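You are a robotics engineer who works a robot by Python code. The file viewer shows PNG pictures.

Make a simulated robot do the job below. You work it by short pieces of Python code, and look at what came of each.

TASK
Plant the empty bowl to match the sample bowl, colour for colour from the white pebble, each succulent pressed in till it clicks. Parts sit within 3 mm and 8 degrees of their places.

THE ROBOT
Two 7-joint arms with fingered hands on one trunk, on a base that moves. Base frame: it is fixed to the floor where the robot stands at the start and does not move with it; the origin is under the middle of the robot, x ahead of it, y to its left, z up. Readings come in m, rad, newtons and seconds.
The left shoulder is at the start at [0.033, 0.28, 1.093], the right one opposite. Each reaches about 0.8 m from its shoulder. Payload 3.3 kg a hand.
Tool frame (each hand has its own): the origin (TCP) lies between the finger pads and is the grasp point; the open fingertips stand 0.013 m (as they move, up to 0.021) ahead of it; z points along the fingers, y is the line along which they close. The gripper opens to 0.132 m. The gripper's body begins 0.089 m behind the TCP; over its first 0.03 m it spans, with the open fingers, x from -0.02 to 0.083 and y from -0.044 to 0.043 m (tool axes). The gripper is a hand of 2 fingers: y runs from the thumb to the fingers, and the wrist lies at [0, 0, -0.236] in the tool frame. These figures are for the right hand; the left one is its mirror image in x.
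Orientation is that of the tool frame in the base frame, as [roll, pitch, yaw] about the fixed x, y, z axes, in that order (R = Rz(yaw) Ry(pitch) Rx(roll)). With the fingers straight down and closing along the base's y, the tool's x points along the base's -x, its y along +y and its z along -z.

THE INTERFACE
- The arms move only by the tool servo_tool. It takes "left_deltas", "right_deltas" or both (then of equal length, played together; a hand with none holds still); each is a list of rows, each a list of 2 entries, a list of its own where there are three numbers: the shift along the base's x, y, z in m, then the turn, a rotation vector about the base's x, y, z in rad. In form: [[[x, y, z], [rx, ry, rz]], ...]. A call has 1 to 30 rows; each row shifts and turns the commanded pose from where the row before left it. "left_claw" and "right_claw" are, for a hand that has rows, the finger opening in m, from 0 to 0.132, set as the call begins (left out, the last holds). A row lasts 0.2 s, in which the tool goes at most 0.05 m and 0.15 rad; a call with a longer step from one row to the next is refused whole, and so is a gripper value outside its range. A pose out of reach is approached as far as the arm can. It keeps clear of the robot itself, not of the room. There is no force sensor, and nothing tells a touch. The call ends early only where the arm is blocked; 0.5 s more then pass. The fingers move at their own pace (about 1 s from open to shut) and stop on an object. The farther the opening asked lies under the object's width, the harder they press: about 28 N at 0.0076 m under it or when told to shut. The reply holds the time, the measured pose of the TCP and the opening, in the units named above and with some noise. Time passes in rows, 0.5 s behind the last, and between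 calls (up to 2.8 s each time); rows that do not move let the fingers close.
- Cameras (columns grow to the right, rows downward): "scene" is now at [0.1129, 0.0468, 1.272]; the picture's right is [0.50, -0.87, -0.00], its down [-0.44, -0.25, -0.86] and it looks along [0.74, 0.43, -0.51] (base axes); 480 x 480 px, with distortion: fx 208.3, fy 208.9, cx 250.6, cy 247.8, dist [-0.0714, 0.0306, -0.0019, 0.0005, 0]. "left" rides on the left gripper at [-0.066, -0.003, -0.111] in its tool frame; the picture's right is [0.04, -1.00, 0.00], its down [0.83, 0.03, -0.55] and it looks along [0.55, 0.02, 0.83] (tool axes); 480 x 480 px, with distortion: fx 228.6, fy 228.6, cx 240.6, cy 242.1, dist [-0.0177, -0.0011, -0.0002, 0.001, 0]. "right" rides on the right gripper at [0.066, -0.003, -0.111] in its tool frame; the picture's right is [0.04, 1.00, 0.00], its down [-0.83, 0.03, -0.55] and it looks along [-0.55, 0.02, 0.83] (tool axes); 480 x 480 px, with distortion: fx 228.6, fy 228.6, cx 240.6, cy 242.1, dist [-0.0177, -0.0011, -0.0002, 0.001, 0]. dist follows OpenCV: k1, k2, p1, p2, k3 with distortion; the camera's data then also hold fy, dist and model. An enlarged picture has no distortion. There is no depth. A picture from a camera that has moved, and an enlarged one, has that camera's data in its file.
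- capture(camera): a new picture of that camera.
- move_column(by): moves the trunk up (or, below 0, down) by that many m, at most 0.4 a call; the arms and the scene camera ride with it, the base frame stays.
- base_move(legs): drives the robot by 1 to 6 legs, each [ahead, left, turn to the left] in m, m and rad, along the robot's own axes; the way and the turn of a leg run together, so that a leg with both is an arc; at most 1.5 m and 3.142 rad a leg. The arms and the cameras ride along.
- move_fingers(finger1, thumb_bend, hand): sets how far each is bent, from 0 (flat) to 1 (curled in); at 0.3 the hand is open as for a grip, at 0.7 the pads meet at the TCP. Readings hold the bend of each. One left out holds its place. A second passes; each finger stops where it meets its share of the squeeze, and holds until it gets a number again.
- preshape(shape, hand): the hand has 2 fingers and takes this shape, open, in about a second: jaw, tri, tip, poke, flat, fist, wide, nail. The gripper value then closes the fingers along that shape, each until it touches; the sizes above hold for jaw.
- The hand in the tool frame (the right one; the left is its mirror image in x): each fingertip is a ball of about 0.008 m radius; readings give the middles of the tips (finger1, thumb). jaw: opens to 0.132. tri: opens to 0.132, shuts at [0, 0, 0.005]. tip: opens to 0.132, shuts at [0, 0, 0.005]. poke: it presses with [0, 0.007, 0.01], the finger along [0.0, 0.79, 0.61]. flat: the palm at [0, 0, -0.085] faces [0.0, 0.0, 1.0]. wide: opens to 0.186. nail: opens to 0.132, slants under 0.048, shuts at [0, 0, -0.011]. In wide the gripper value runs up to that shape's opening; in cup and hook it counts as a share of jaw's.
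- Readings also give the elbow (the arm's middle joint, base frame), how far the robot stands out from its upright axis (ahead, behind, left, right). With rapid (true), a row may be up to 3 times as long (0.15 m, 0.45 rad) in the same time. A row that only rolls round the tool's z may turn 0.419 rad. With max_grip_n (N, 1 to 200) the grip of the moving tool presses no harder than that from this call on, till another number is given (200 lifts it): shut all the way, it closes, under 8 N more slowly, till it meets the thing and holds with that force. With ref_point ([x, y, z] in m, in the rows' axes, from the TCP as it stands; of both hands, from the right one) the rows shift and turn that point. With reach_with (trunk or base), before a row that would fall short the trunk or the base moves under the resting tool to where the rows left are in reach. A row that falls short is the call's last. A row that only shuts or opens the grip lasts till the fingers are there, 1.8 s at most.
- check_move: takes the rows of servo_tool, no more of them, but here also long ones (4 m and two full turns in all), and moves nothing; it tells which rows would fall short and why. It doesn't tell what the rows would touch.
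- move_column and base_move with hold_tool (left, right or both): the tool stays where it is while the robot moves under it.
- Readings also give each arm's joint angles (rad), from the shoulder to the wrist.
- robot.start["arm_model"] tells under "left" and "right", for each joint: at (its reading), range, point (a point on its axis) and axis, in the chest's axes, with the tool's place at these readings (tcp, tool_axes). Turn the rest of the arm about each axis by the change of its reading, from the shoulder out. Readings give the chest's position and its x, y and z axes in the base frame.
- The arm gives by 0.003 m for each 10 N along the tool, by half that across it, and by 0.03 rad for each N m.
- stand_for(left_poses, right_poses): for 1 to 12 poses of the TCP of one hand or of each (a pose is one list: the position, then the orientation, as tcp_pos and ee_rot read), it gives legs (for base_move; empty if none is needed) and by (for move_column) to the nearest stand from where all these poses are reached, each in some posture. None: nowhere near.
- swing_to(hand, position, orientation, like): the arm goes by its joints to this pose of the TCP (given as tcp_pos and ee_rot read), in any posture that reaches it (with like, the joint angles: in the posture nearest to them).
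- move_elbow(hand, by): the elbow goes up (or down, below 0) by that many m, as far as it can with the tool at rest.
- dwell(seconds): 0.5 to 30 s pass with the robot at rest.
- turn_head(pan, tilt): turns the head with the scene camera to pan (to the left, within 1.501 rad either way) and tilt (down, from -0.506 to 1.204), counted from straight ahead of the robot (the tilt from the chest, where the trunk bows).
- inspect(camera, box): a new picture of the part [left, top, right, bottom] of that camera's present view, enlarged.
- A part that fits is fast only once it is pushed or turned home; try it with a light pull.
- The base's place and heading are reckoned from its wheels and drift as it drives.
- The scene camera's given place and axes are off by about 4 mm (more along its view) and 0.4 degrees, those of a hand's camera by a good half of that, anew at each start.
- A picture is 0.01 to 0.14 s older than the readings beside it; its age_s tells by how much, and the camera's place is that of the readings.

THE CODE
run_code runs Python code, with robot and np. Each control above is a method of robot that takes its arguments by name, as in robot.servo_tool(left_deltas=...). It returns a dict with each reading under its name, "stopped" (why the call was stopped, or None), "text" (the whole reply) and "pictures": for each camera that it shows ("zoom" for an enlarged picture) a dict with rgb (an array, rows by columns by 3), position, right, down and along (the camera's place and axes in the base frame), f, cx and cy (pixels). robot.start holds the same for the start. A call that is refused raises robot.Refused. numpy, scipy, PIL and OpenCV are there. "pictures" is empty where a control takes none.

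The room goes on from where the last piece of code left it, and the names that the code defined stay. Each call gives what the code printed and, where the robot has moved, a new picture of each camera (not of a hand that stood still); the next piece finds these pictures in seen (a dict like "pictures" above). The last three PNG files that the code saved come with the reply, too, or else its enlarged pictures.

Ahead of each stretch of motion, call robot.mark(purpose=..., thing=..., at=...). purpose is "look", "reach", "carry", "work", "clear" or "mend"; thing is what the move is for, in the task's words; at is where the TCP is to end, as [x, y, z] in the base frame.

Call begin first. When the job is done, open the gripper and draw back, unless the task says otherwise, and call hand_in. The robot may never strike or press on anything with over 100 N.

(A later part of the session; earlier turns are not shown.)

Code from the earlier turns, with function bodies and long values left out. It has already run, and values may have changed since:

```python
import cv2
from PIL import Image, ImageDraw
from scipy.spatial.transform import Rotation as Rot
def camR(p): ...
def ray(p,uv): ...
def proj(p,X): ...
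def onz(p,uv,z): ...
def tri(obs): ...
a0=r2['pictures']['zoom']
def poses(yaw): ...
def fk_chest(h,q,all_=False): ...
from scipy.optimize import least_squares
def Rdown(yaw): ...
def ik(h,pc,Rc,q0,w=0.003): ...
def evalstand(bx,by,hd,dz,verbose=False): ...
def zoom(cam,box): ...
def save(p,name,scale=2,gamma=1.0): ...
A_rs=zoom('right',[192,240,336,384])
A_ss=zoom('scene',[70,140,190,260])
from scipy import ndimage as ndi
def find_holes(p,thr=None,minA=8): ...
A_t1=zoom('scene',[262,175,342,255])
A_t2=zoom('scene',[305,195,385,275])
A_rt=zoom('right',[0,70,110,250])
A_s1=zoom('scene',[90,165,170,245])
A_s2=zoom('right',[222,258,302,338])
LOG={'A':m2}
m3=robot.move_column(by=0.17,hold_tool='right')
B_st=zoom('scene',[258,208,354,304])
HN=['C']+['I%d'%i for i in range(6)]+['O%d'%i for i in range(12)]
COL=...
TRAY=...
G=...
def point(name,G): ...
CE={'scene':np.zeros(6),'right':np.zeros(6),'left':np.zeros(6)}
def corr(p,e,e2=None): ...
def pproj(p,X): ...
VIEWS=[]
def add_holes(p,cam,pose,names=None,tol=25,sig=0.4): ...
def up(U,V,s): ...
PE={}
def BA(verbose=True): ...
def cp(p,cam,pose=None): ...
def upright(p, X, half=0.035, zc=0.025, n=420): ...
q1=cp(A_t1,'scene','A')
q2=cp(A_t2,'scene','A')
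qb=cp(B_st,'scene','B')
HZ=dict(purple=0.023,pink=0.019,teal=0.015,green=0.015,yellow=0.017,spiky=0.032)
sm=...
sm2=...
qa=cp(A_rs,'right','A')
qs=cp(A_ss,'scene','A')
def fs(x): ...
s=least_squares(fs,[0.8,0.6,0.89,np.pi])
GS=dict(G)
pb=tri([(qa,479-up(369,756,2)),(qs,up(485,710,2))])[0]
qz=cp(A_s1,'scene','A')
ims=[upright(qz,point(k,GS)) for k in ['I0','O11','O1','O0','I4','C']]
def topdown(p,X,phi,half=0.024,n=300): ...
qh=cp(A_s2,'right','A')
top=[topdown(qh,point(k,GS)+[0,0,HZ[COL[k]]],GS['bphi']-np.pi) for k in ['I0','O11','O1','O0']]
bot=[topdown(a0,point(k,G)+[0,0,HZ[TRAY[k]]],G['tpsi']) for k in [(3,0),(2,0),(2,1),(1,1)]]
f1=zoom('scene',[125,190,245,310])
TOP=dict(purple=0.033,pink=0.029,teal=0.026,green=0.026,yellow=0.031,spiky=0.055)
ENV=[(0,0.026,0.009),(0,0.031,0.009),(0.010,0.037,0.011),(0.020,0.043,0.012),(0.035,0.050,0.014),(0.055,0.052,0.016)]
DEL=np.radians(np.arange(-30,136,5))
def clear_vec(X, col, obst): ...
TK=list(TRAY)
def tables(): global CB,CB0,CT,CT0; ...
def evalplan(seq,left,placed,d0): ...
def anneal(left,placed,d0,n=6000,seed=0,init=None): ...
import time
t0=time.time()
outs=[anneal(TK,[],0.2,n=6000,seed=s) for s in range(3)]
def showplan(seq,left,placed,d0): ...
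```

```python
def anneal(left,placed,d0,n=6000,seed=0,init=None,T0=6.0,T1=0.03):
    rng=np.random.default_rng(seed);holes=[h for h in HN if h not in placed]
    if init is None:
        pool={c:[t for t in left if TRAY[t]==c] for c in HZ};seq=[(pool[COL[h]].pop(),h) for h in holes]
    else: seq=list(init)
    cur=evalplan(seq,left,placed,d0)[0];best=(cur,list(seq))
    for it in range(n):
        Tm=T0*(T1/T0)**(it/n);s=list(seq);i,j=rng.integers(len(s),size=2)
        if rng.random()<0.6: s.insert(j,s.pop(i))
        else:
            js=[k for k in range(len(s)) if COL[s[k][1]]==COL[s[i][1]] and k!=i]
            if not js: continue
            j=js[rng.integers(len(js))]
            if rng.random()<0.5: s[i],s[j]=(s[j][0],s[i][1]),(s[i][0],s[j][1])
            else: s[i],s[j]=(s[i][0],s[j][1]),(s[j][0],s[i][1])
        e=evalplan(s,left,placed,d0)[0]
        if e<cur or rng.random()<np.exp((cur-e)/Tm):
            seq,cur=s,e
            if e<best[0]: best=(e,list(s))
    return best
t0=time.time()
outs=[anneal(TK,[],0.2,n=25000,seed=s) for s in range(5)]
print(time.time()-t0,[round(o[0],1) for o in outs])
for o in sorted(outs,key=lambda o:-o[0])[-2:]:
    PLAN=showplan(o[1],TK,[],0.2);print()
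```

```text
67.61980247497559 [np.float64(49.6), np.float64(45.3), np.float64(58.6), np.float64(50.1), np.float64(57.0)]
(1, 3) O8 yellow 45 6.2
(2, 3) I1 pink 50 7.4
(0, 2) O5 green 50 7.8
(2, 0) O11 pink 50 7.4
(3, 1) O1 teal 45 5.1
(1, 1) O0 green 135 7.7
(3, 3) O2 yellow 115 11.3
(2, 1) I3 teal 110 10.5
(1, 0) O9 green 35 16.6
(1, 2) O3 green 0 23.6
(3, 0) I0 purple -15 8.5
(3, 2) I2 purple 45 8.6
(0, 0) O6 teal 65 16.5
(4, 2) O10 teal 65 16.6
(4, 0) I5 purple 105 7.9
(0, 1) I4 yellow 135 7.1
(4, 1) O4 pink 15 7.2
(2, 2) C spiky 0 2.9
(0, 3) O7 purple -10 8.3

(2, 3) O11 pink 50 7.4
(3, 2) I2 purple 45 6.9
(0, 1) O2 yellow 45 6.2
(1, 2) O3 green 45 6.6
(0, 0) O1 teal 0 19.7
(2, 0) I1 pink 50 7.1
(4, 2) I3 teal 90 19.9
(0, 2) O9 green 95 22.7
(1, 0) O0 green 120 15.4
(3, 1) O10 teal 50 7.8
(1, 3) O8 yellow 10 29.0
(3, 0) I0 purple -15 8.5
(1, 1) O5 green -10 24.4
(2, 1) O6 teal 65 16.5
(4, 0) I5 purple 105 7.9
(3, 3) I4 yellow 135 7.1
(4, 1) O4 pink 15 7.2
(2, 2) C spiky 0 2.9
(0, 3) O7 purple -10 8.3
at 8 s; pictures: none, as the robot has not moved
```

```python
def Rd(delta): return Rot.from_euler('xyz',[np.pi,0,np.pi+delta])
def meas(r): return np.array(r['right_tcp_pos']),Rot.from_euler('xyz',r['right_ee_rot'])
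CMD={}
CMD['p'],CMD['R']=meas(m3)
def chaikin(P,rad):
    # polyline with rounded corners (quadratic blends)
    P=[np.array(p,float) for p in P];out=[P[0]]
    for i in range(1,len(P)-1):
        a,b,c=P[i-1],P[i],P[i+1];r=rad[i-1] if hasattr(rad,'__len__') else rad
        ra,rc=(r if hasattr(r,'__len__') else (r,r))
        la,lc=np.linalg.norm(a-b),np.linalg.norm(c-b)
        s=b+(a-b)/la*min(ra,la*(1 if i==1 else .5));e=b+(c-b)/lc*min(rc,lc*(1 if i==len(P)-2 else .5))
        for t in np.linspace(0,1,15): out.append((1-t)**2*s+2*t*(1-t)*b+t*t*e)
    out.append(P[-1]);return np.array(out)
def mkrows(way,Rt=None,rad=0.05,vmax=0.045,v0=0.015,v1=0.012,acc=0.016,turn=(0.0,1.0),wmax=0.14):
    P=chaikin([CMD['p']]+list(way),rad);S=np.r_[0,np.cumsum(np.linalg.norm(np.diff(P,axis=0),axis=1))];Ltot=S[-1]
    rv=np.zeros(3) if Rt is None else (Rt*CMD['R'].inv()).as_rotvec();ang=np.linalg.norm(rv)
    for n in range(1,31):
        i=np.arange(n);v=np.minimum(vmax,np.minimum(v0+acc*i,v1+acc*i[::-1]))
        if v.sum()<Ltot: continue
        s=np.r_[0,np.cumsum(v)]/v.sum()*Ltot
        # turn: even over the rows inside the window
        mid=(s[1:]+s[:-1])/2/Ltot;w=((mid>=turn[0])&(mid<=turn[1])).astype(float)
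        k=np.nonzero(w)[0]
        if len(k)==0: w[:]=1
        elif len(k)>3: w[k[0]]=w[k[-1]]=0.6
        w/=w.sum()
        if ang*w.max()<=wmax: break
    else: raise ValueError('too long')
    X=np.array([np.interp(s,S,P[:,j]) for j in range(3)]).T
    return [[[float(a) for a in d],[float(a) for a in rv*wi]] for d,wi in zip(np.diff(X,axis=0),w)]
HIST=[]
def servo(rows,claw=None,tag='',**kw):
    if claw is not None: kw['right_claw']=float(claw)
    r=robot.servo_tool(right_deltas=rows,**kw)
    for d,w in rows: CMD['p']=CMD['p']+d;CMD['R']=Rot.from_rotvec(w)*CMD['R']
    p,Rm=meas(r);e=(p-CMD['p'])*1000;er=(Rm*CMD['R'].inv()).as_rotvec()*1000
    ft=np.array(r['right_fingertips'])*1000
    print('%s t=%.1f n=%d cmd %s err mm %s mrad %s w %.1f tips %s %s'%(tag,r['time'],len(rows),CMD['p'],np.round(e,1),np.round(er,0),r['right_width']*1000,np.round(ft,1).tolist(),r['stopped'] or ''))
    HIST.append(dict(tag=tag,r=r,cp=CMD['p'].copy(),cR=CMD['R']))
    globals()['LAST']=r
    if r['stopped']: print(r['text']);raise RuntimeError('stopped')
    return r
t,h,dl=(3,2),'I2',np.radians(47)
X=point(t,G);hov=np.array([X[0],X[1],0.935])
rows=mkrows([[X[0]-0.01,X[1]+0.02,1.0],hov],Rd(dl),rad=[(0.12,0.06)],turn=(0,0.85))
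print(len(rows));print(robot.check_move(right_deltas=rows)['text'])
robot.mark(purpose='reach',thing='purple succulent',at=[float(v) for v in X+[0,0,0.033]])
r=servo(rows,claw=0.05,tag='hover');print(r['text'])
```

```text
13
every row is in reach
right fingertips at the last pose, as now bent (base frame): [[0.639, 0.144, 0.931], [0.747, 0.043, 0.931]]
hover t=11.3 n=13 cmd [0.6938 0.0937 0.935 ] err mm [ 0.9 -1.  -2.3] mrad [ 7.  2. -4.] w 49.7 tips [[0.1, 33.0, 4.8], [-0.6, -33.4, 5.2]] 
time: 11.3
left_tcp_pos: [0.4208, 0.7204, 1.2462]
left_ee_rot: [3.141, -0.003, -2.944]
left_width: 0.1321
left_shape: jaw
left_bend: [0.3, 0.3]
left_fingertips: [[0.0002, 0.074, 0.0053], [-0.0009, -0.075, 0.0052]]
left_joint angles: [2.702, 0.41, -1.873, 1.887, -1.464, 1.016, -1.772]
left_elbow: [0.2556, 0.866, 1.5068]
right_tcp_pos: [0.6947, 0.0927, 0.9327]
right_ee_rot: [3.135, 0.004, -2.325]
right_width: 0.0497
right_shape: jaw
right_bend: [0.55, 0.55]
right_fingertips: [[0.0001, 0.033, 0.0048], [-0.0006, -0.0334, 0.0052]]
right_joint angles: [1.852, 0.838, -2.231, 1.246, -1.183, 0.318, -0.211]
right_elbow: [0.4993, 0.0439, 1.3029]
right joints allow a turn about the tool's z of: [3.316, -2.793]
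trunk travel left (down, up): [-0.545, 0.216]
robot x, y, heading: [0.1777, 0.4736, 0.197]
stands out: [0.481, 0.3, 0.432, 0.555]
chest position: [0.1847, 0.4734, 1.2617]
chest axes: [[0.9806, 0.1954, -0.0149], [-0.1954, 0.9807, 0.0012], [0.0148, 0.0017, 0.9999]]
head pan, tilt: [-0.55, 0.881]
at 11 s; pictures: scene, right
```

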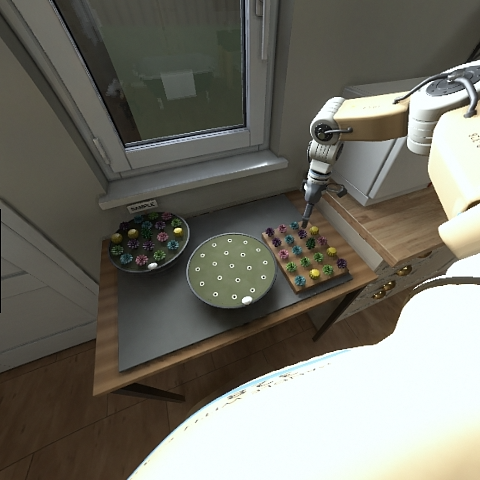

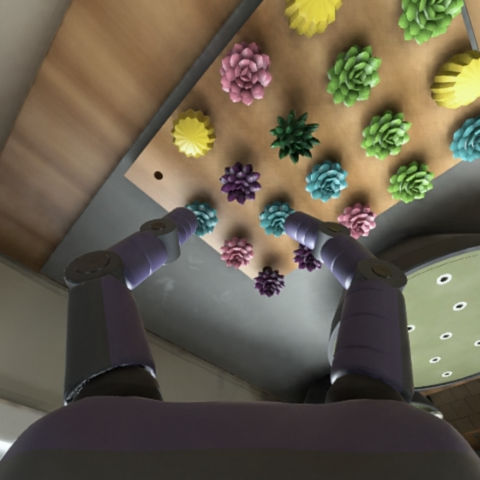

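```python
C_r1=zoom('right',[130,70,370,310]);C_r2=zoom('right',[60,150,420,400]);C_r3=zoom('right',[380,240,480,400]);C_s=zoom('scene',[270,165,360,255]);C_sb=zoom('scene',[182,220,282,320])
C_r4=zoom('right',[200,143,280,223]);C_r5=zoom('right',[230,0,480,250])
save(C_r2,'a.png',2.5,0.7);save(C_r1,'b.png',2.5);save(C_s,'c.png',2,0.8)
```

```text
at 11 s; pictures: a.png, b.png, c.png
```

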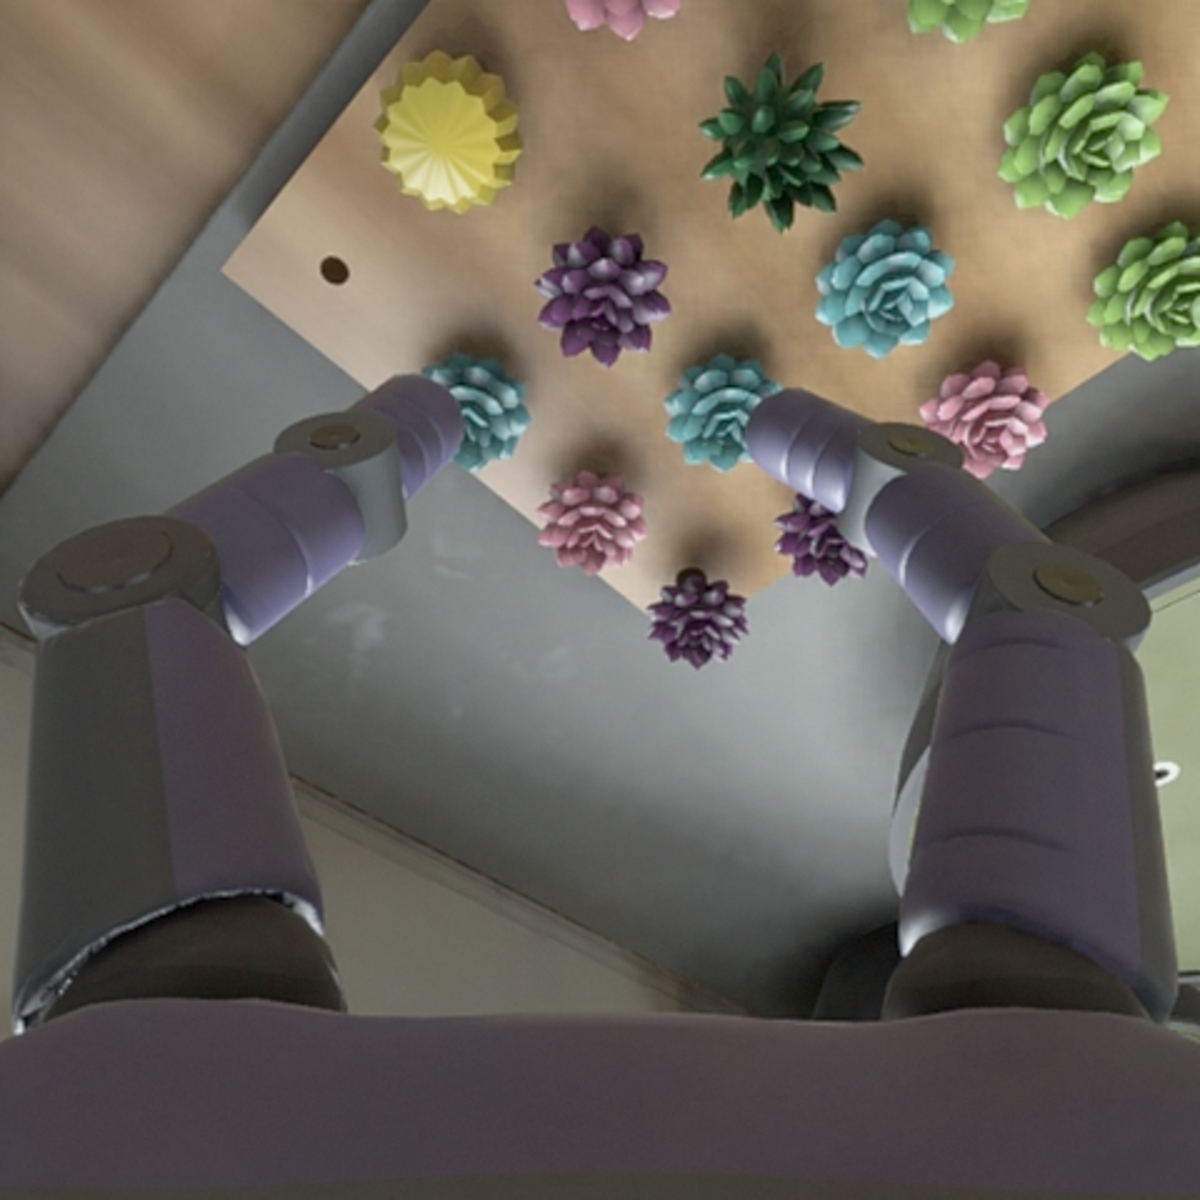

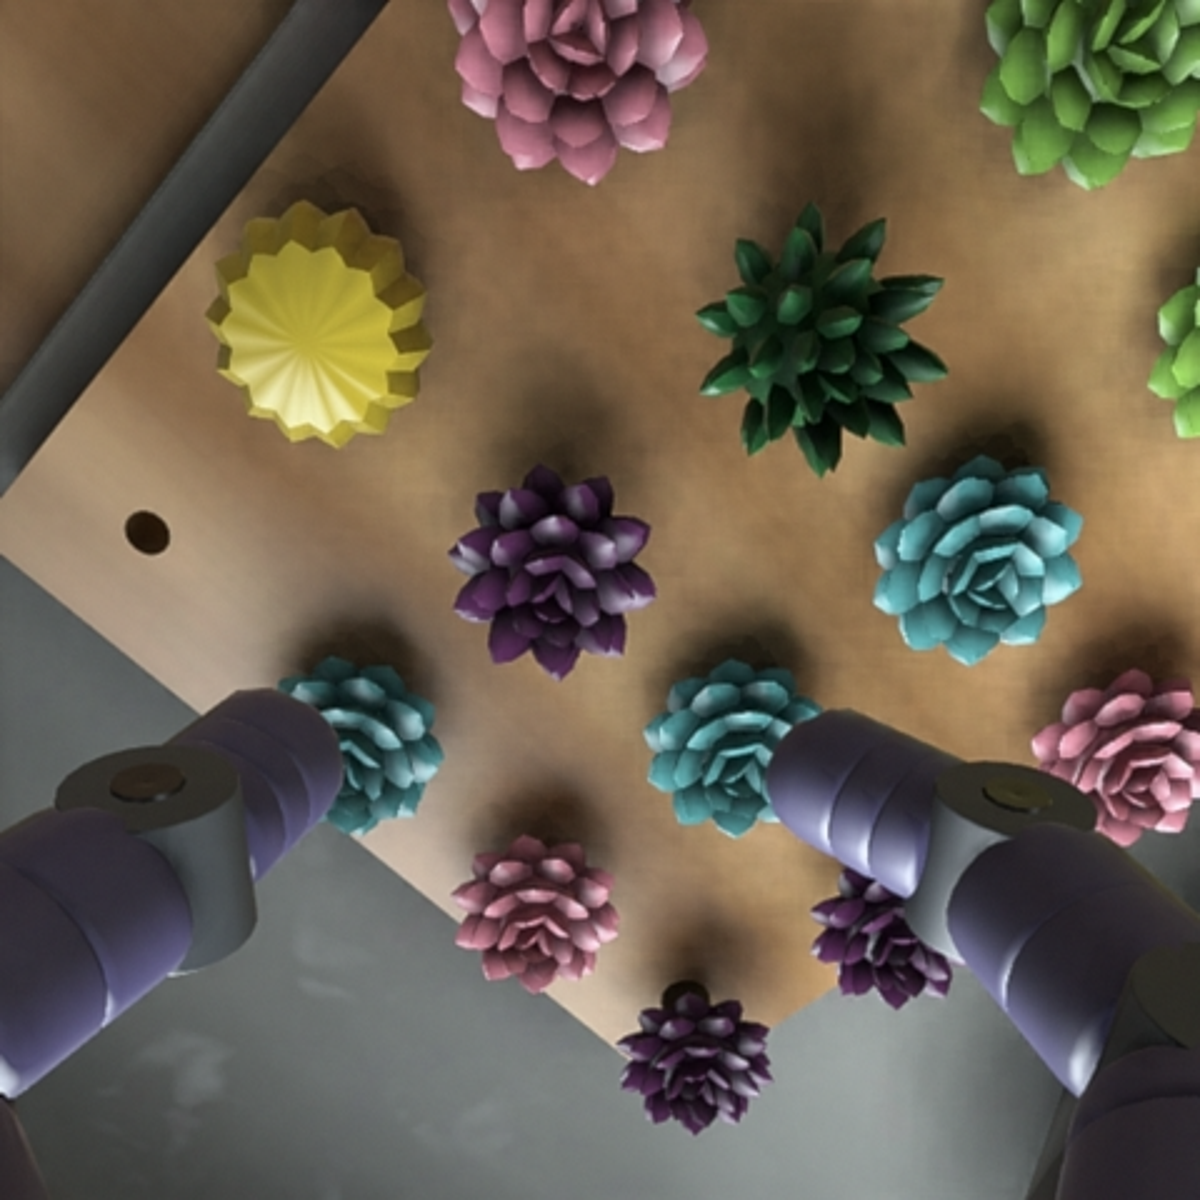

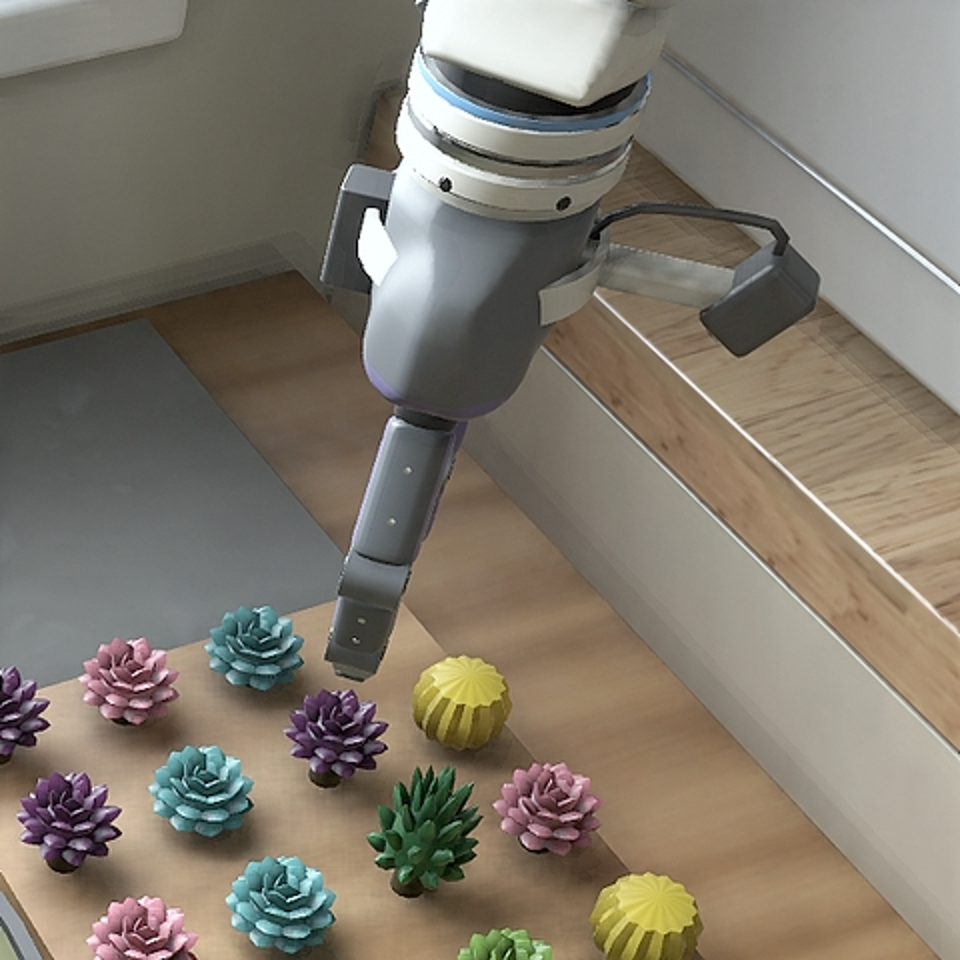

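```python
def toolcam(p,r):
    tp,tR=meas(r);Rm=tR.as_matrix();q=dict(p)
    q['position']=Rm.T@(np.array(p['position'])-tp)
    for k in('right','down','along'): q[k]=Rm.T@np.array(p[k])
    return q
qt=toolcam(corr(C_r2,CE['right']),LAST);print(qt['position'],qt['right'],qt['along'])
def onx(q,uv,x):
    d=ray(q,uv);return q['position']+d*(x-q['position'][0])/d[0]
for nm,U,x in [('dist thumb',(335,435),.0105),('dist fin',(907,443),.0105),('mid thumb',(117,560),.0115),('mid fin',(1068,583),.0115),('disc edge',(275,442),.0095),('disc edge',(395,432),.0095),('mid edge',(20,595),.0105),('mid edge',(218,560),.0105),('tipin',(463,420),0),('tipin',(747,428),0)]:
    print(nm,onx(qt,up(*U,2.5),x)*1000)
# plant silhouettes by colour
def plantmask(p,col):
    im=cv2.GaussianBlur(p['rgb'],(0,0),0.8).astype(float)+1;s=im.sum(2);r,g,b=(im[...,i]/s for i in range(3))
    if col=='purple': return (b>g+0.035)&(r>g+0.02)
    if col=='pink': return (r>g+0.04)&(b>g-0.012)
    if col=='teal': return (g>r+0.03)&(b>r+0.03)
    if col in('green','spiky'): return (g>r+0.02)&(g>b+0.03)
    if col=='yellow': return (g>b+0.19)&(r>b+0.19)&(r<g+0.09)
def silo(p,q,X,col,rad=0.024):
    c=pproj(q,X)[0];z=(X-q['position'])@q['along'];rp=rad*q['f']/z*np.linalg.norm(X-q['position'])/z
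    if min(c)<0.7*rp or max(c)>479-0.7*rp: return None
    yy,xx=np.mgrid[:480,:480];m=plantmask(p,col)&(np.hypot(xx-c[0],yy-c[1])<rp)
    m=ndi.binary_opening(ndi.binary_fill_holes(ndi.binary_closing(m,iterations=2)),iterations=1)
    lab,n=ndi.label(m)
    if n==0: return None
    m=lab==(np.argmax(ndi.sum(m,lab,range(1,n+1)))+1)
    y,x=np.nonzero(m);d=np.c_[(x-q['cx'])/q['f'],(y-q['cy'])/q['f'],np.ones(len(x))];w=np.linalg.norm(d,axis=1)**-3
    dm=((d/np.linalg.norm(d,axis=1)[:,None])*w[:,None]).sum(0);uv=np.array([q['cx']+q['f']*dm[0]/dm[2],q['cy']+q['f']*dm[1]/dm[2]])
    req=np.sqrt(w.sum()/q['f']**2/np.pi)*np.linalg.norm(X-q['position'])
    return uv,req,m
def ovl(p,items):
    im=p['rgb'].copy()
    for uv,m in items:
        im[m&~ndi.binary_erosion(m)]=(255,0,0);cv2.drawMarker(im,tuple(int(round(a)) for a in uv),(255,255,255),0,7)
    return im
ims=[]
for p,cam,pose in [(C_r1,'right','C'),(C_r5,'right','C'),(B_st,'scene','B'),(A_rt,'right','A')]:
    q=cp(p,cam,pose);it=[]
    for k in TRAY:
        X=point(k,G)+[0,0,HZ[TRAY[k]]];s_=silo(p,q,X,TRAY[k])
        if s_: it.append((s_[0],s_[2]));print(cam,pose,k,TRAY[k],np.round((onz(q,s_[0],X[2])-X)[:2]*1000,1),round(s_[1]*1000,1))
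    ims.append(ovl(p,it))
save(np.vstack([np.hstack(ims[:2]),np.hstack(ims[2:])]),'a.png',1.3)
```

```text
[ 0.0651 -0.0024 -0.1113] [0.0381 0.9993 0.0004] [-0.5508  0.0207  0.8344]
dist thumb [ 10.5    -39.5693 -16.5667]
dist fin [ 10.5     45.5371 -13.228 ]
mid thumb [ 11.5    -53.9634 -47.3315]
mid fin [ 11.5     52.4339 -46.4186]
disc edge [  9.5    -48.1087 -17.4373]
disc edge [  9.5    -31.7583 -13.3339]
mid edge [ 10.5    -61.6543 -52.2789]
mid edge [ 10.5    -43.9585 -45.6156]
tipin [  0.     -25.6999   8.6505]
tipin [ 0.     26.2852  9.2641]
right C (2, 1) teal [ 0.8 -2.9] 16.3
right C (2, 2) spiky [ 1.1 -2.5] 14.8
right C (3, 0) purple [ 5. -2.] 11.9
right C (3, 1) teal [ 0.9 -4.8] 15.0
right C (3, 2) purple [-0.1 -1.9] 15.4
right C (3, 3) yellow [-0.8 -1.6] 13.7
right C (4, 0) purple [-0.5 -2.2] 14.9
right C (4, 1) pink [-1.  -2.7] 16.1
right C (4, 2) teal [-4.4  0.4] 13.7
right C (1, 0) green [ 1.3 -2.6] 16.4
right C (1, 1) green [ 1.6 -2.9] 16.3
right C (1, 2) green [ 1.7 -2.1] 16.5
right C (2, 0) pink [-0.6 -3.6] 15.1
right C (2, 1) teal [ 0.8 -3. ] 16.3
right C (2, 2) spiky [ 1.2 -2.5] 14.7
right C (3, 1) teal [ 0.8 -4.8] 15.0
scene B (0, 0) teal [-0.7  0.8] 16.3
scene B (0, 1) yellow [-2.4  0.2] 14.5
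scene B (0, 2) green [-0.6  0.8] 16.2
scene B (0, 3) purple [-0.2  1. ] 15.2
scene B (1, 0) green [-1.1  0.8] 16.4
scene B (1, 1) green [-0.9  0.9] 16.2
scene B (1, 2) green [-0.6  0.8] 16.1
scene B (1, 3) yellow [-0.2 -0. ] 15.0
scene B (2, 0) pink [-1.2  1.3] 16.0
scene B (2, 1) teal [-0.7  0.9] 16.0
scene B (2, 2) spiky [-1.9  2.3] 17.6
scene B (2, 3) pink [-0.9  1.8] 15.6
scene B (3, 0) purple [-0.5  0.8] 15.2
scene B (3, 1) teal [-0.8  0.8] 16.0
scene B (3, 2) purple [-0.3  0.9] 14.9
scene B (3, 3) yellow [0.8 0.2] 13.6
scene B (4, 0) purple [-0.4  0.8] 15.1
scene B (4, 1) pink [-1.3  1.4] 15.8
scene B (4, 2) teal [0.2 0.7] 16.0
right A (0, 0) teal [0.1 1.5] 16.1
right A (1, 0) green [-0.4  1.5] 16.1
right A (2, 0) pink [-0.7  2.2] 15.6
right A (2, 1) teal [-0.2  1.4] 15.7
right A (3, 0) purple [-0.   1.2] 14.8
right A (3, 1) teal [-0.3  1.3] 15.6
right A (4, 0) purple [0.4 1.1] 14.6
right A (4, 1) pink [-0.7  2. ] 15.5
at 11 s; pictures: a.png
```

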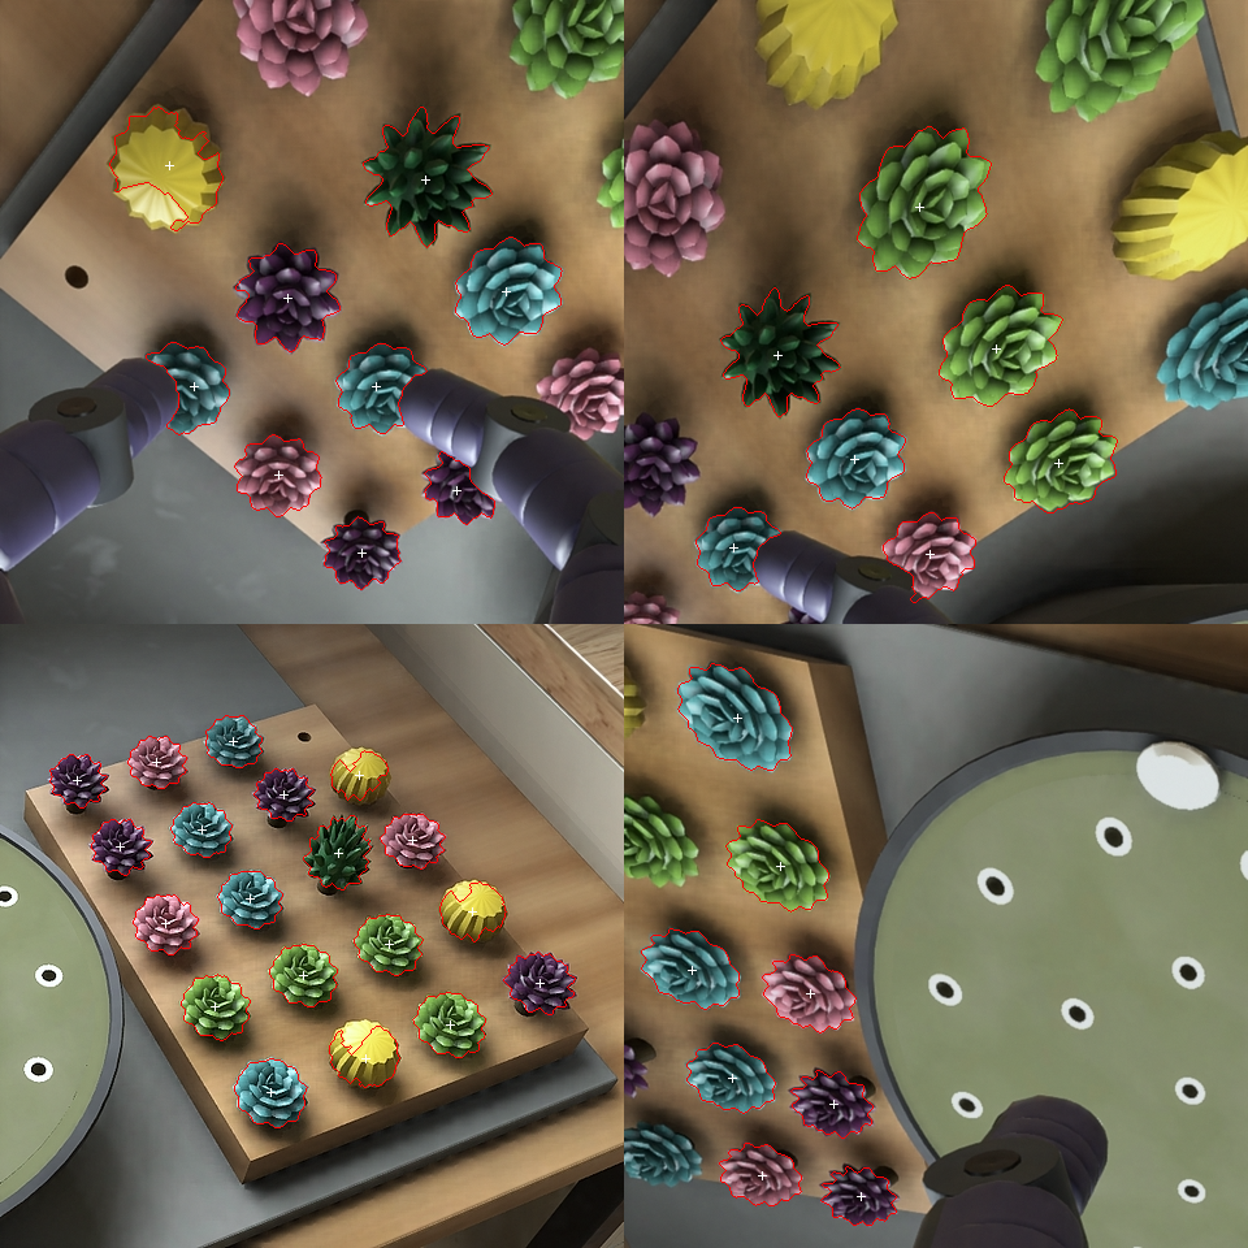

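```python
_point0=point if '_point0' not in globals() else _point0
def colof(k): return COL[k] if isinstance(k,str) else TRAY[k]
def point(name,G):
    if not isinstance(name,str) and name[0]=='P': return _point0(name[1],G)+[0,0,G['h_'+colof(name[1])]]
    return _point0(name,G)
G.update(h_purple=0.0218,h_pink=0.017,h_teal=0.014,h_green=0.014)
def add_plants(v,keys,sigmm=0.35,skip=()):
    p=v['p'];q=cp(p,v['cam'],v['pose']);n=0
    for k in keys:
        c=colof(k)
        if c in('yellow','spiky') or k in skip: continue
        X=point(('P',k),G);s_=silo(p,q,X,c)
        if not s_: continue
        if s_[1]*1000<dict(purple=14.5,pink=15.4,teal=15.5,green=15.7)[c] or s_[1]>0.017: continue
        m=s_[2]
        if m[0].any() or m[-1].any() or m[:,0].any() or m[:,-1].any(): continue
        v['obs'].append((('P',k),s_[0],sigmm*1e-3*q['f']/((X-q['position'])@q['along'])));n+=1
    return n
def view(p,cam,pose):
    for v in VIEWS:
        if v['p'] is p: return v
    v=dict(p=p,cam=cam,pose=pose,obs=[]);VIEWS.append(v);return v
for p,cam,pose in [(C_r1,'right','C'),(C_r5,'right','C'),(B_st,'scene','B'),(A_rt,'right','A'),(A_t1,'scene','A'),(A_t2,'scene','A')]:
    print(add_plants(view(p,cam,pose),TRAY),end=' ')
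view(C_r1,'right','C')['obs'].append(((4,3),up(147.5,532,2.5),0.4))
view(C_r2,'right','C')['obs'].append((('K',1,-1),up(221,269,2.5),0.7))
print(len(add_holes(C_sb,'scene','C')['obs']),len(add_holes(C_r3,'right','C',tol=18)['obs']))
BA(2)
```

```text
4 4 15 8 3 1 19 6
{'bx': (0.6264, 0.0011), 'by': (0.3777, 0.001), 'bz': (0.8888, 0.0018), 'bphi': (3.1795, 0.0016), 'r1': (0.053, 0.0001), 'r2': (0.102, 0.0002), 'tx': (0.6397, 0.0012), 'ty': (0.1166, 0.0012), 'tz': (0.8352, 0.0018), 'tpsi': (0.0385, 0.0017), 'px': (0.0542, 0.0001), 'py': (0.0522, 0.0001), 'hx': (0.131, 0.0003), 'hy': (0.1, 0.0003), 'h_purple': (0.0223, 0.0003), 'h_pink': (0.0171, 0.0003), 'h_teal': (0.0139, 0.0003), 'h_green': (0.0137, 0.0003)}
scene [-0.0003 -0.0007  0.0066  0.0005 -0.0008 -0.003 ]
right [-0.0006  0.0006  0.0008  0.0021 -0.0004  0.0047]
left [-0.0006  0.0015  0.0016 -0.002   0.0007 -0.001 ]
('scene', 'A', 19) [0.11 0.28] [ 0.0002  0.      0.0002 -0.     -0.0003 -0.0001]
('scene', 'B', 18) [0.07 0.13] [-0.0002 -0.0001 -0.0002 -0.      0.0002  0.    ]
('right', 'A', 17) [0.09 0.24] [-0.     -0.      0.0003  0.0006 -0.      0.0005]
('right', 'B', 17) [0.07 0.16] [ 0.     -0.0001 -0.0001  0.0001 -0.0001 -0.0002]
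('left', 'B', 4) [0.1  0.22] [-0.      0.0001  0.     -0.0002  0.0001 -0.0001]
('scene', 'B', 22) [0.31 0.97] [-0.0002 -0.0001 -0.0002 -0.      0.0002  0.    ]
('scene', 'A', 13) [0.48 1.11] [ 0.0002  0.      0.0002 -0.     -0.0003 -0.0001]
('scene', 'A', 4) [0.52 0.98] [ 0.0002  0.      0.0002 -0.     -0.0003 -0.0001]
('right', 'A', 16) [0.2  0.61] [-0.     -0.      0.0003  0.0006 -0.      0.0005]
('right', 'C', 5) [0.59 1.13] [-0.      0.0001 -0.0002 -0.0004  0.      0.0002]
('right', 'C', 4) [0.65 0.94] [-0.      0.0001 -0.0002 -0.0004  0.      0.0002]
('right', 'C', 1) [0.28 0.39] [-0.      0.0001 -0.0002 -0.0004  0.      0.0002]
('scene', 'C', 19) [0.07 0.17] [-0.      0.     -0.      0.0001  0.0001 -0.    ]
('right', 'C', 6) [0.1  0.25] [-0.      0.0001 -0.0002 -0.0004  0.      0.0002]
at 11 s; pictures: none, as the robot has not moved
```

```python
GH=dict(purple=0.0225,pink=0.0175,teal=0.0145,green=0.0145,yellow=0.017,spiky=0.033)
def errnow(): 
    p,Rm=meas(LAST);return p-CMD['p'],(Rm*CMD['R'].inv())
X=point(t,G);tgt=X+[0,0,GH['purple']+0.005];e,eR=errnow()
rows=mkrows([tgt-e],eR.inv()*Rd(dl),v0=0.012,v1=0.008,acc=0.012)
r=servo(rows,tag='down');print('to target mm',(meas(r)[0]-tgt)*1000)
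D_r=zoom('right',[150,130,330,310]);save(D_r,'a.png',2,0.8)
q=cp(D_r,'right');s_=silo(D_r,q,point(('P',t),G),'purple');print((onz(q,s_[0],point(('P',t),G)[2])-meas(r)[0])*1000)
```

```text
down t=13.5 n=5 cmd [0.694  0.0937 0.865 ] err mm [ 0.4 -0.9  1.7] mrad [5. 4. 2.] w 49.7 tips [[0.1, 33.0, 4.8], [-0.6, -33.4, 5.2]] 
to target mm [-0.4074  0.1321  4.0339]
[-0.8156 -0.3397 -9.1977]
at 14 s; pictures: scene, right, a.png
```

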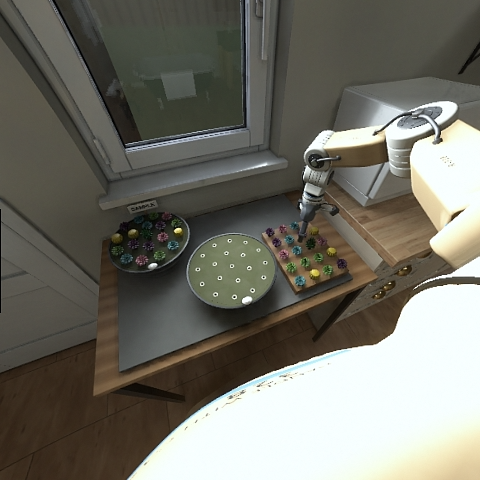

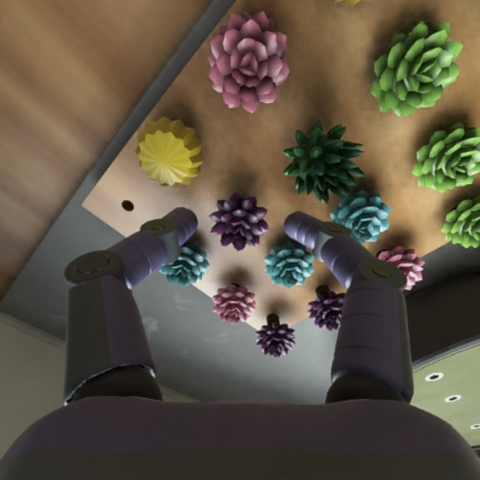

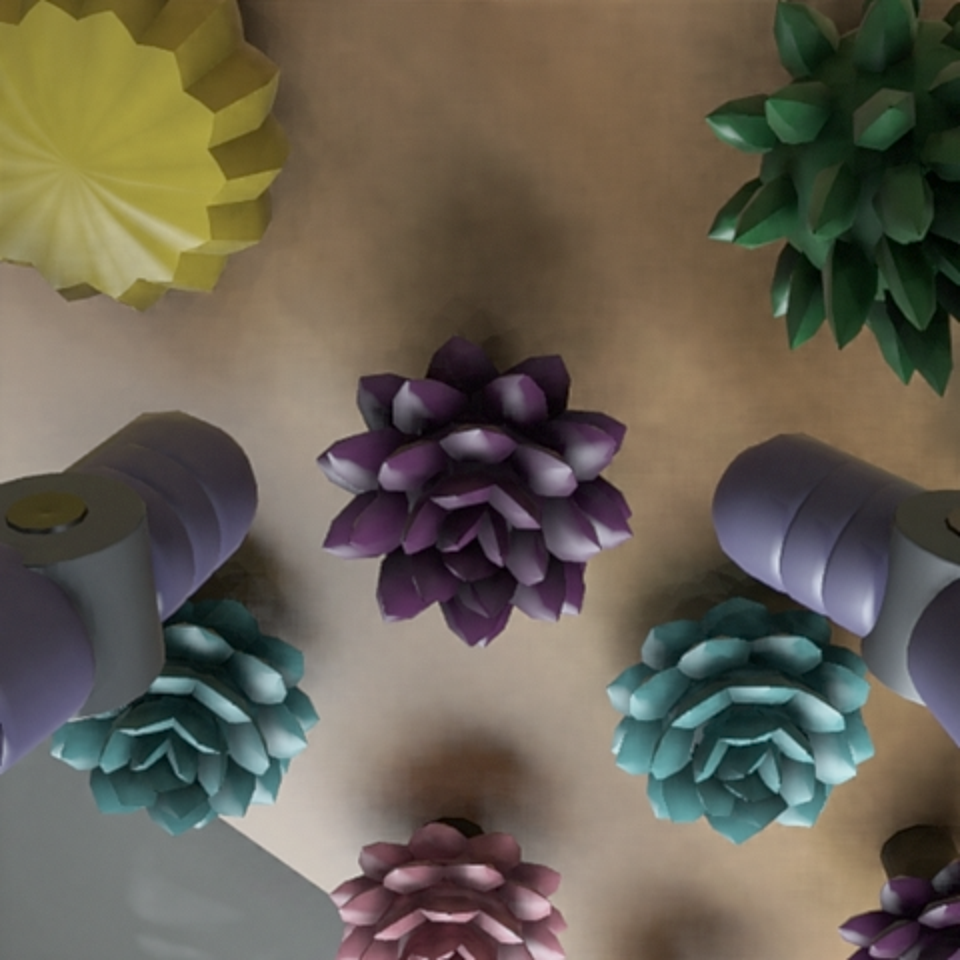

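```python
print(LAST['text'])
print(LAST['pictures'].keys())
for k in LAST['pictures']: print(k,LAST['pictures'][k]['position'],LAST['pictures'][k]['age_s'])
print('zoom',D_r['position'],'seen',seen['right']['position'])
c=robot.capture(camera='right');print(c['text'],c['pictures']['right']['position'])
D_r2=zoom('right',[100,0,480,380]);D_r3=zoom('right',[400,360,480,440])
v=view(D_r2,'right','D');print(add_plants(v,[(2,3),(3,2),(1,2),(4,1),(4,0)],sigmm=0.4))
def darkhole(p,uv,rad=25):
    g=p['rgb'].astype(float).mean(2);yy,xx=np.mgrid[:480,:480];d=np.hypot(xx-uv[0],yy-uv[1]);reg=d<rad
    if reg.sum()<2.9*rad*rad: return None
    bg=np.percentile(g[reg],75);lo=np.percentile(g[reg],4)
    if lo>0.62*bg: return None
    m=reg&(g<(bg+lo)/2);lab,n=ndi.label(m)
    i=min(range(1,n+1),key=lambda i:d[lab==i].min()-0.01*(lab==i).sum());m=ndi.binary_fill_holes(lab==i)
    if (d[m]>rad-1.5).any(): return None
    y,x=np.nonzero(m);return np.array([x.mean(),y.mean()]),m.sum()
hh=darkhole(D_r2,pproj(cp(D_r2,'right'),point((4,3),G))[0],16);print(hh);v['obs'].append(((4,3),hh[0],0.3))
print(len(add_holes(D_r3,'right','D',tol=30)['obs']))
BA(1);print(PE[('right','D')])
```

```text
time: 13.5
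left_tcp_pos: [0.421, 0.7204, 1.2461]
left_ee_rot: [3.141, -0.003, -2.944]
left_width: 0.1321
left_shape: jaw
left_bend: [0.3, 0.3]
left_fingertips: [[0.0002, 0.074, 0.0053], [-0.0009, -0.075, 0.0052]]
left_joint angles: [2.698, 0.412, -1.869, 1.89, -1.461, 1.012, -1.765]
left_elbow: [0.2551, 0.8675, 1.5062]
right_tcp_pos: [0.6944, 0.0928, 0.8667]
right_ee_rot: [-3.141, -0.003, -2.316]
right_width: 0.0497
right_shape: jaw
right_bend: [0.55, 0.55]
right_fingertips: [[0.0001, 0.033, 0.0048], [-0.0006, -0.0334, 0.0052]]
right_joint angles: [1.634, 0.813, -2.159, 1.157, -1.072, 0.239, -0.232]
right_elbow: [0.5075, 0.054, 1.2578]
right joints allow a turn about the tool's z of: [3.491, -2.967]
trunk travel left (down, up): [-0.545, 0.216]
robot x, y, heading: [0.1777, 0.4736, 0.197]
stands out: [0.48, 0.3, 0.432, 0.549]
chest position: [0.1855, 0.4742, 1.2616]
chest axes: [[0.9806, 0.1955, -0.0147], [-0.1955, 0.9807, 0.0011], [0.0147, 0.0018, 0.9999]]
head pan, tilt: [-0.55, 0.881]
dict_keys([])
zoom [0.6497 0.0434 0.9776] seen [0.6497 0.0434 0.9776]
taken [0.6497 0.0434 0.9776]
4
(array([ 38.2819, 263.0067]), np.int64(149))
2
{'bx': (0.6265, 0.001), 'by': (0.3776, 0.001), 'bz': (0.889, 0.0018), 'bphi': (3.1793, 0.0015), 'r1': (0.053, 0.0001), 'r2': (0.1019, 0.0001), 'tx': (0.6398, 0.0011), 'ty': (0.1167, 0.0011), 'tz': (0.8354, 0.0018), 'tpsi': (0.0383, 0.0017), 'px': (0.0541, 0.0001), 'py': (0.0522, 0.0001), 'hx': (0.1309, 0.0003), 'hy': (0.0999, 0.0003), 'h_purple': (0.0222, 0.0003), 'h_pink': (0.017, 0.0003), 'h_teal': (0.0138, 0.0003), 'h_green': (0.0136, 0.0003)}
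scene [-0.0005 -0.001   0.007   0.0004 -0.0004 -0.0029]
right [-0.0007  0.0009  0.0011  0.0026 -0.0008  0.005 ]
left [-0.0004  0.0013  0.0016 -0.0018  0.0007 -0.0009]
[-0.      0.0001  0.0004  0.0004 -0.0006  0.0002]
at 14 s; pictures: 053_zoom.png, 054_zoom.png
```

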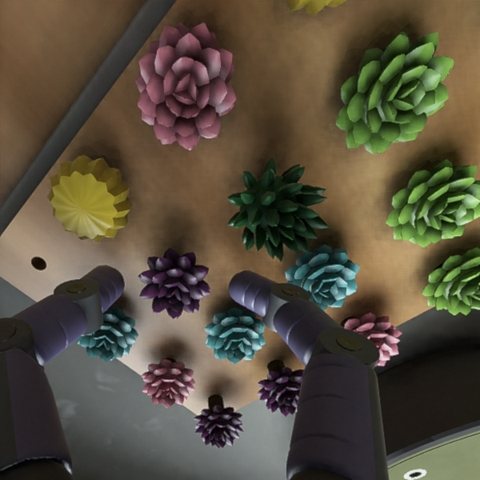

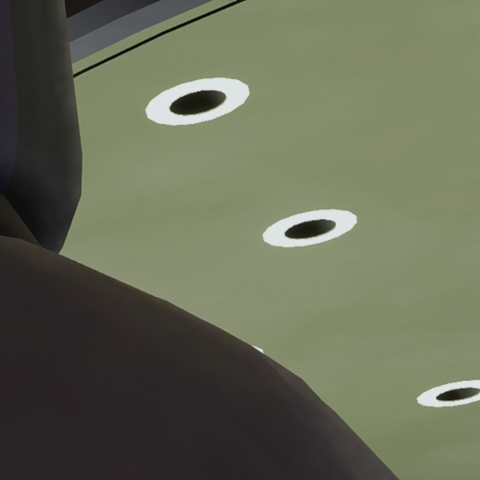

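```python
Z3=[0.,0.,0.]
X=point(t,G);tgt=X+[0,0,GH['purple']+0.005]
d=tgt-meas(LAST)[0];d[:2]=0
r=servo([[[float(a) for a in d],Z3]],tag='down2');print('to target mm',(meas(r)[0]-tgt)*1000)
r=servo([[Z3,Z3]],claw=0.0,max_grip_n=20,tag='close');print('to target mm',(meas(r)[0]-tgt)*1000,r['right_bend'])
E_r=zoom('right',[150,130,330,310]);save(E_r,'a.png',2,0.8);E_r2=zoom('right',[100,0,480,380])
```

```text
down2 t=14.1 n=1 cmd [0.694  0.0937 0.8612] err mm [-1.3 -1.2  1.1] mrad [5. 4. 2.] w 49.7 tips [[0.1, 33.0, 4.8], [-0.6, -33.4, 5.2]] 
to target mm [-2.1727 -0.1725 -0.6067]
close t=15.6 n=1 cmd [0.694  0.0937 0.8612] err mm [-1.   0.   0.6] mrad [3. 2. 2.] w 29.1 tips [[0.2, 21.9, 5.4], [-0.3, -20.9, 4.2]] 
to target mm [-1.8727  1.0275 -1.1067] [0.62, 0.61]
at 16 s; pictures: scene, right, a.png
```

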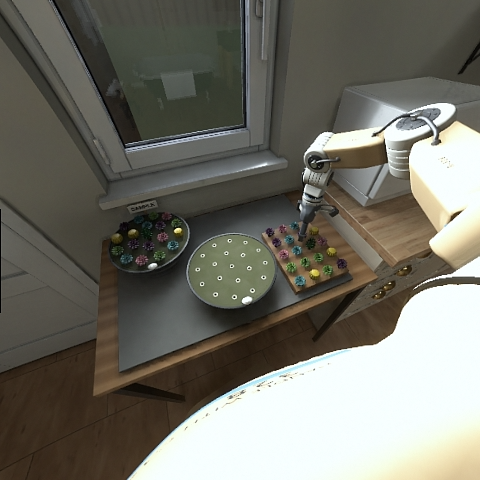

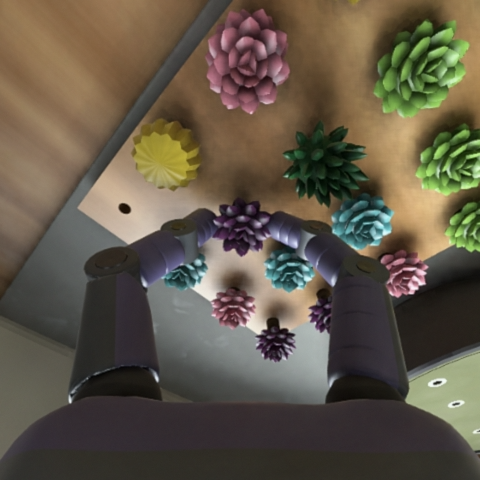

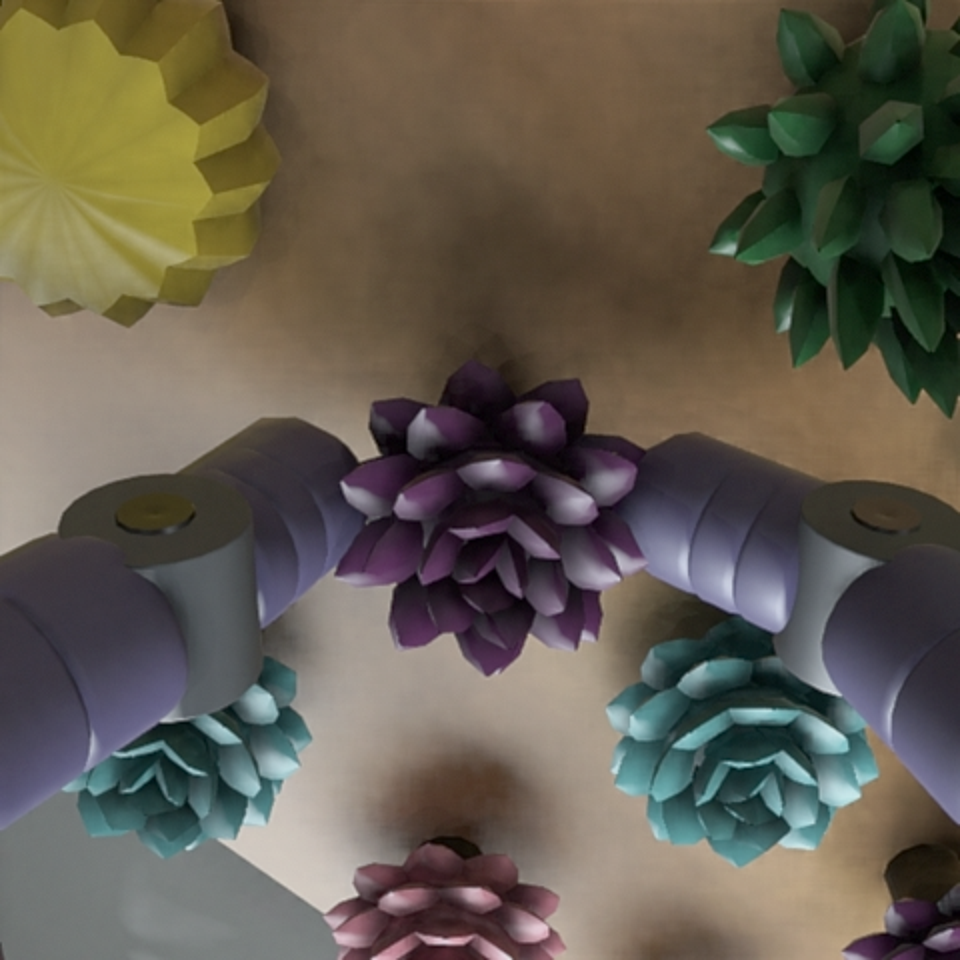

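```python
E_s=zoom('scene',[265,200,345,280]);LOG['E']=LAST
H=point(h,G);hov=H+[0,0,GH['purple']+0.005+0.036]
p0=CMD['p']
rows=mkrows([[p0[0],p0[1],0.985],[hov[0],hov[1],0.985],hov],None,rad=[(0.065,0.09),(0.08,0.03)],v0=0.010,v1=0.008,acc=0.014)
print(np.round(p0+np.cumsum([r_[0] for r_ in rows],0),3))
robot.mark(purpose='carry',thing='purple succulent',at=[float(v) for v in H+[0,0,GH['purple']+0.005]])
r=servo(rows,tag='carry')
F_r=zoom('right',[150,130,330,310]);F_r2=zoom('right',[60,20,420,380])
uv=proj(seen['scene'],H+[0,0,0.03])[0];F_s=zoom('scene',[uv[0]-40,uv[1]-40,uv[0]+40,uv[1]+40])
save(F_r,'a.png',2,0.8);save(F_s,'b.png',2,0.8);save(E_s,'c.png',2,0.8)
```

```text
[[0.694 0.094 0.871]
 [0.694 0.094 0.894]
 [0.694 0.094 0.931]
 [0.69  0.115 0.968]
 [0.684 0.155 0.983]
 [0.677 0.198 0.985]
 [0.67  0.242 0.985]
 [0.663 0.285 0.984]
 [0.657 0.318 0.975]
 [0.655 0.332 0.96 ]
 [0.655 0.333 0.952]]
carry t=18.2 n=11 cmd [0.6547 0.3327 0.9525] err mm [-1.3 -0.6  3. ] mrad [3. 2. 2.] w 29.0 tips [[0.2, 21.9, 5.4], [-0.3, -20.9, 4.2]]
at 18 s; pictures: scene, right, a.png, b.png, c.png
```

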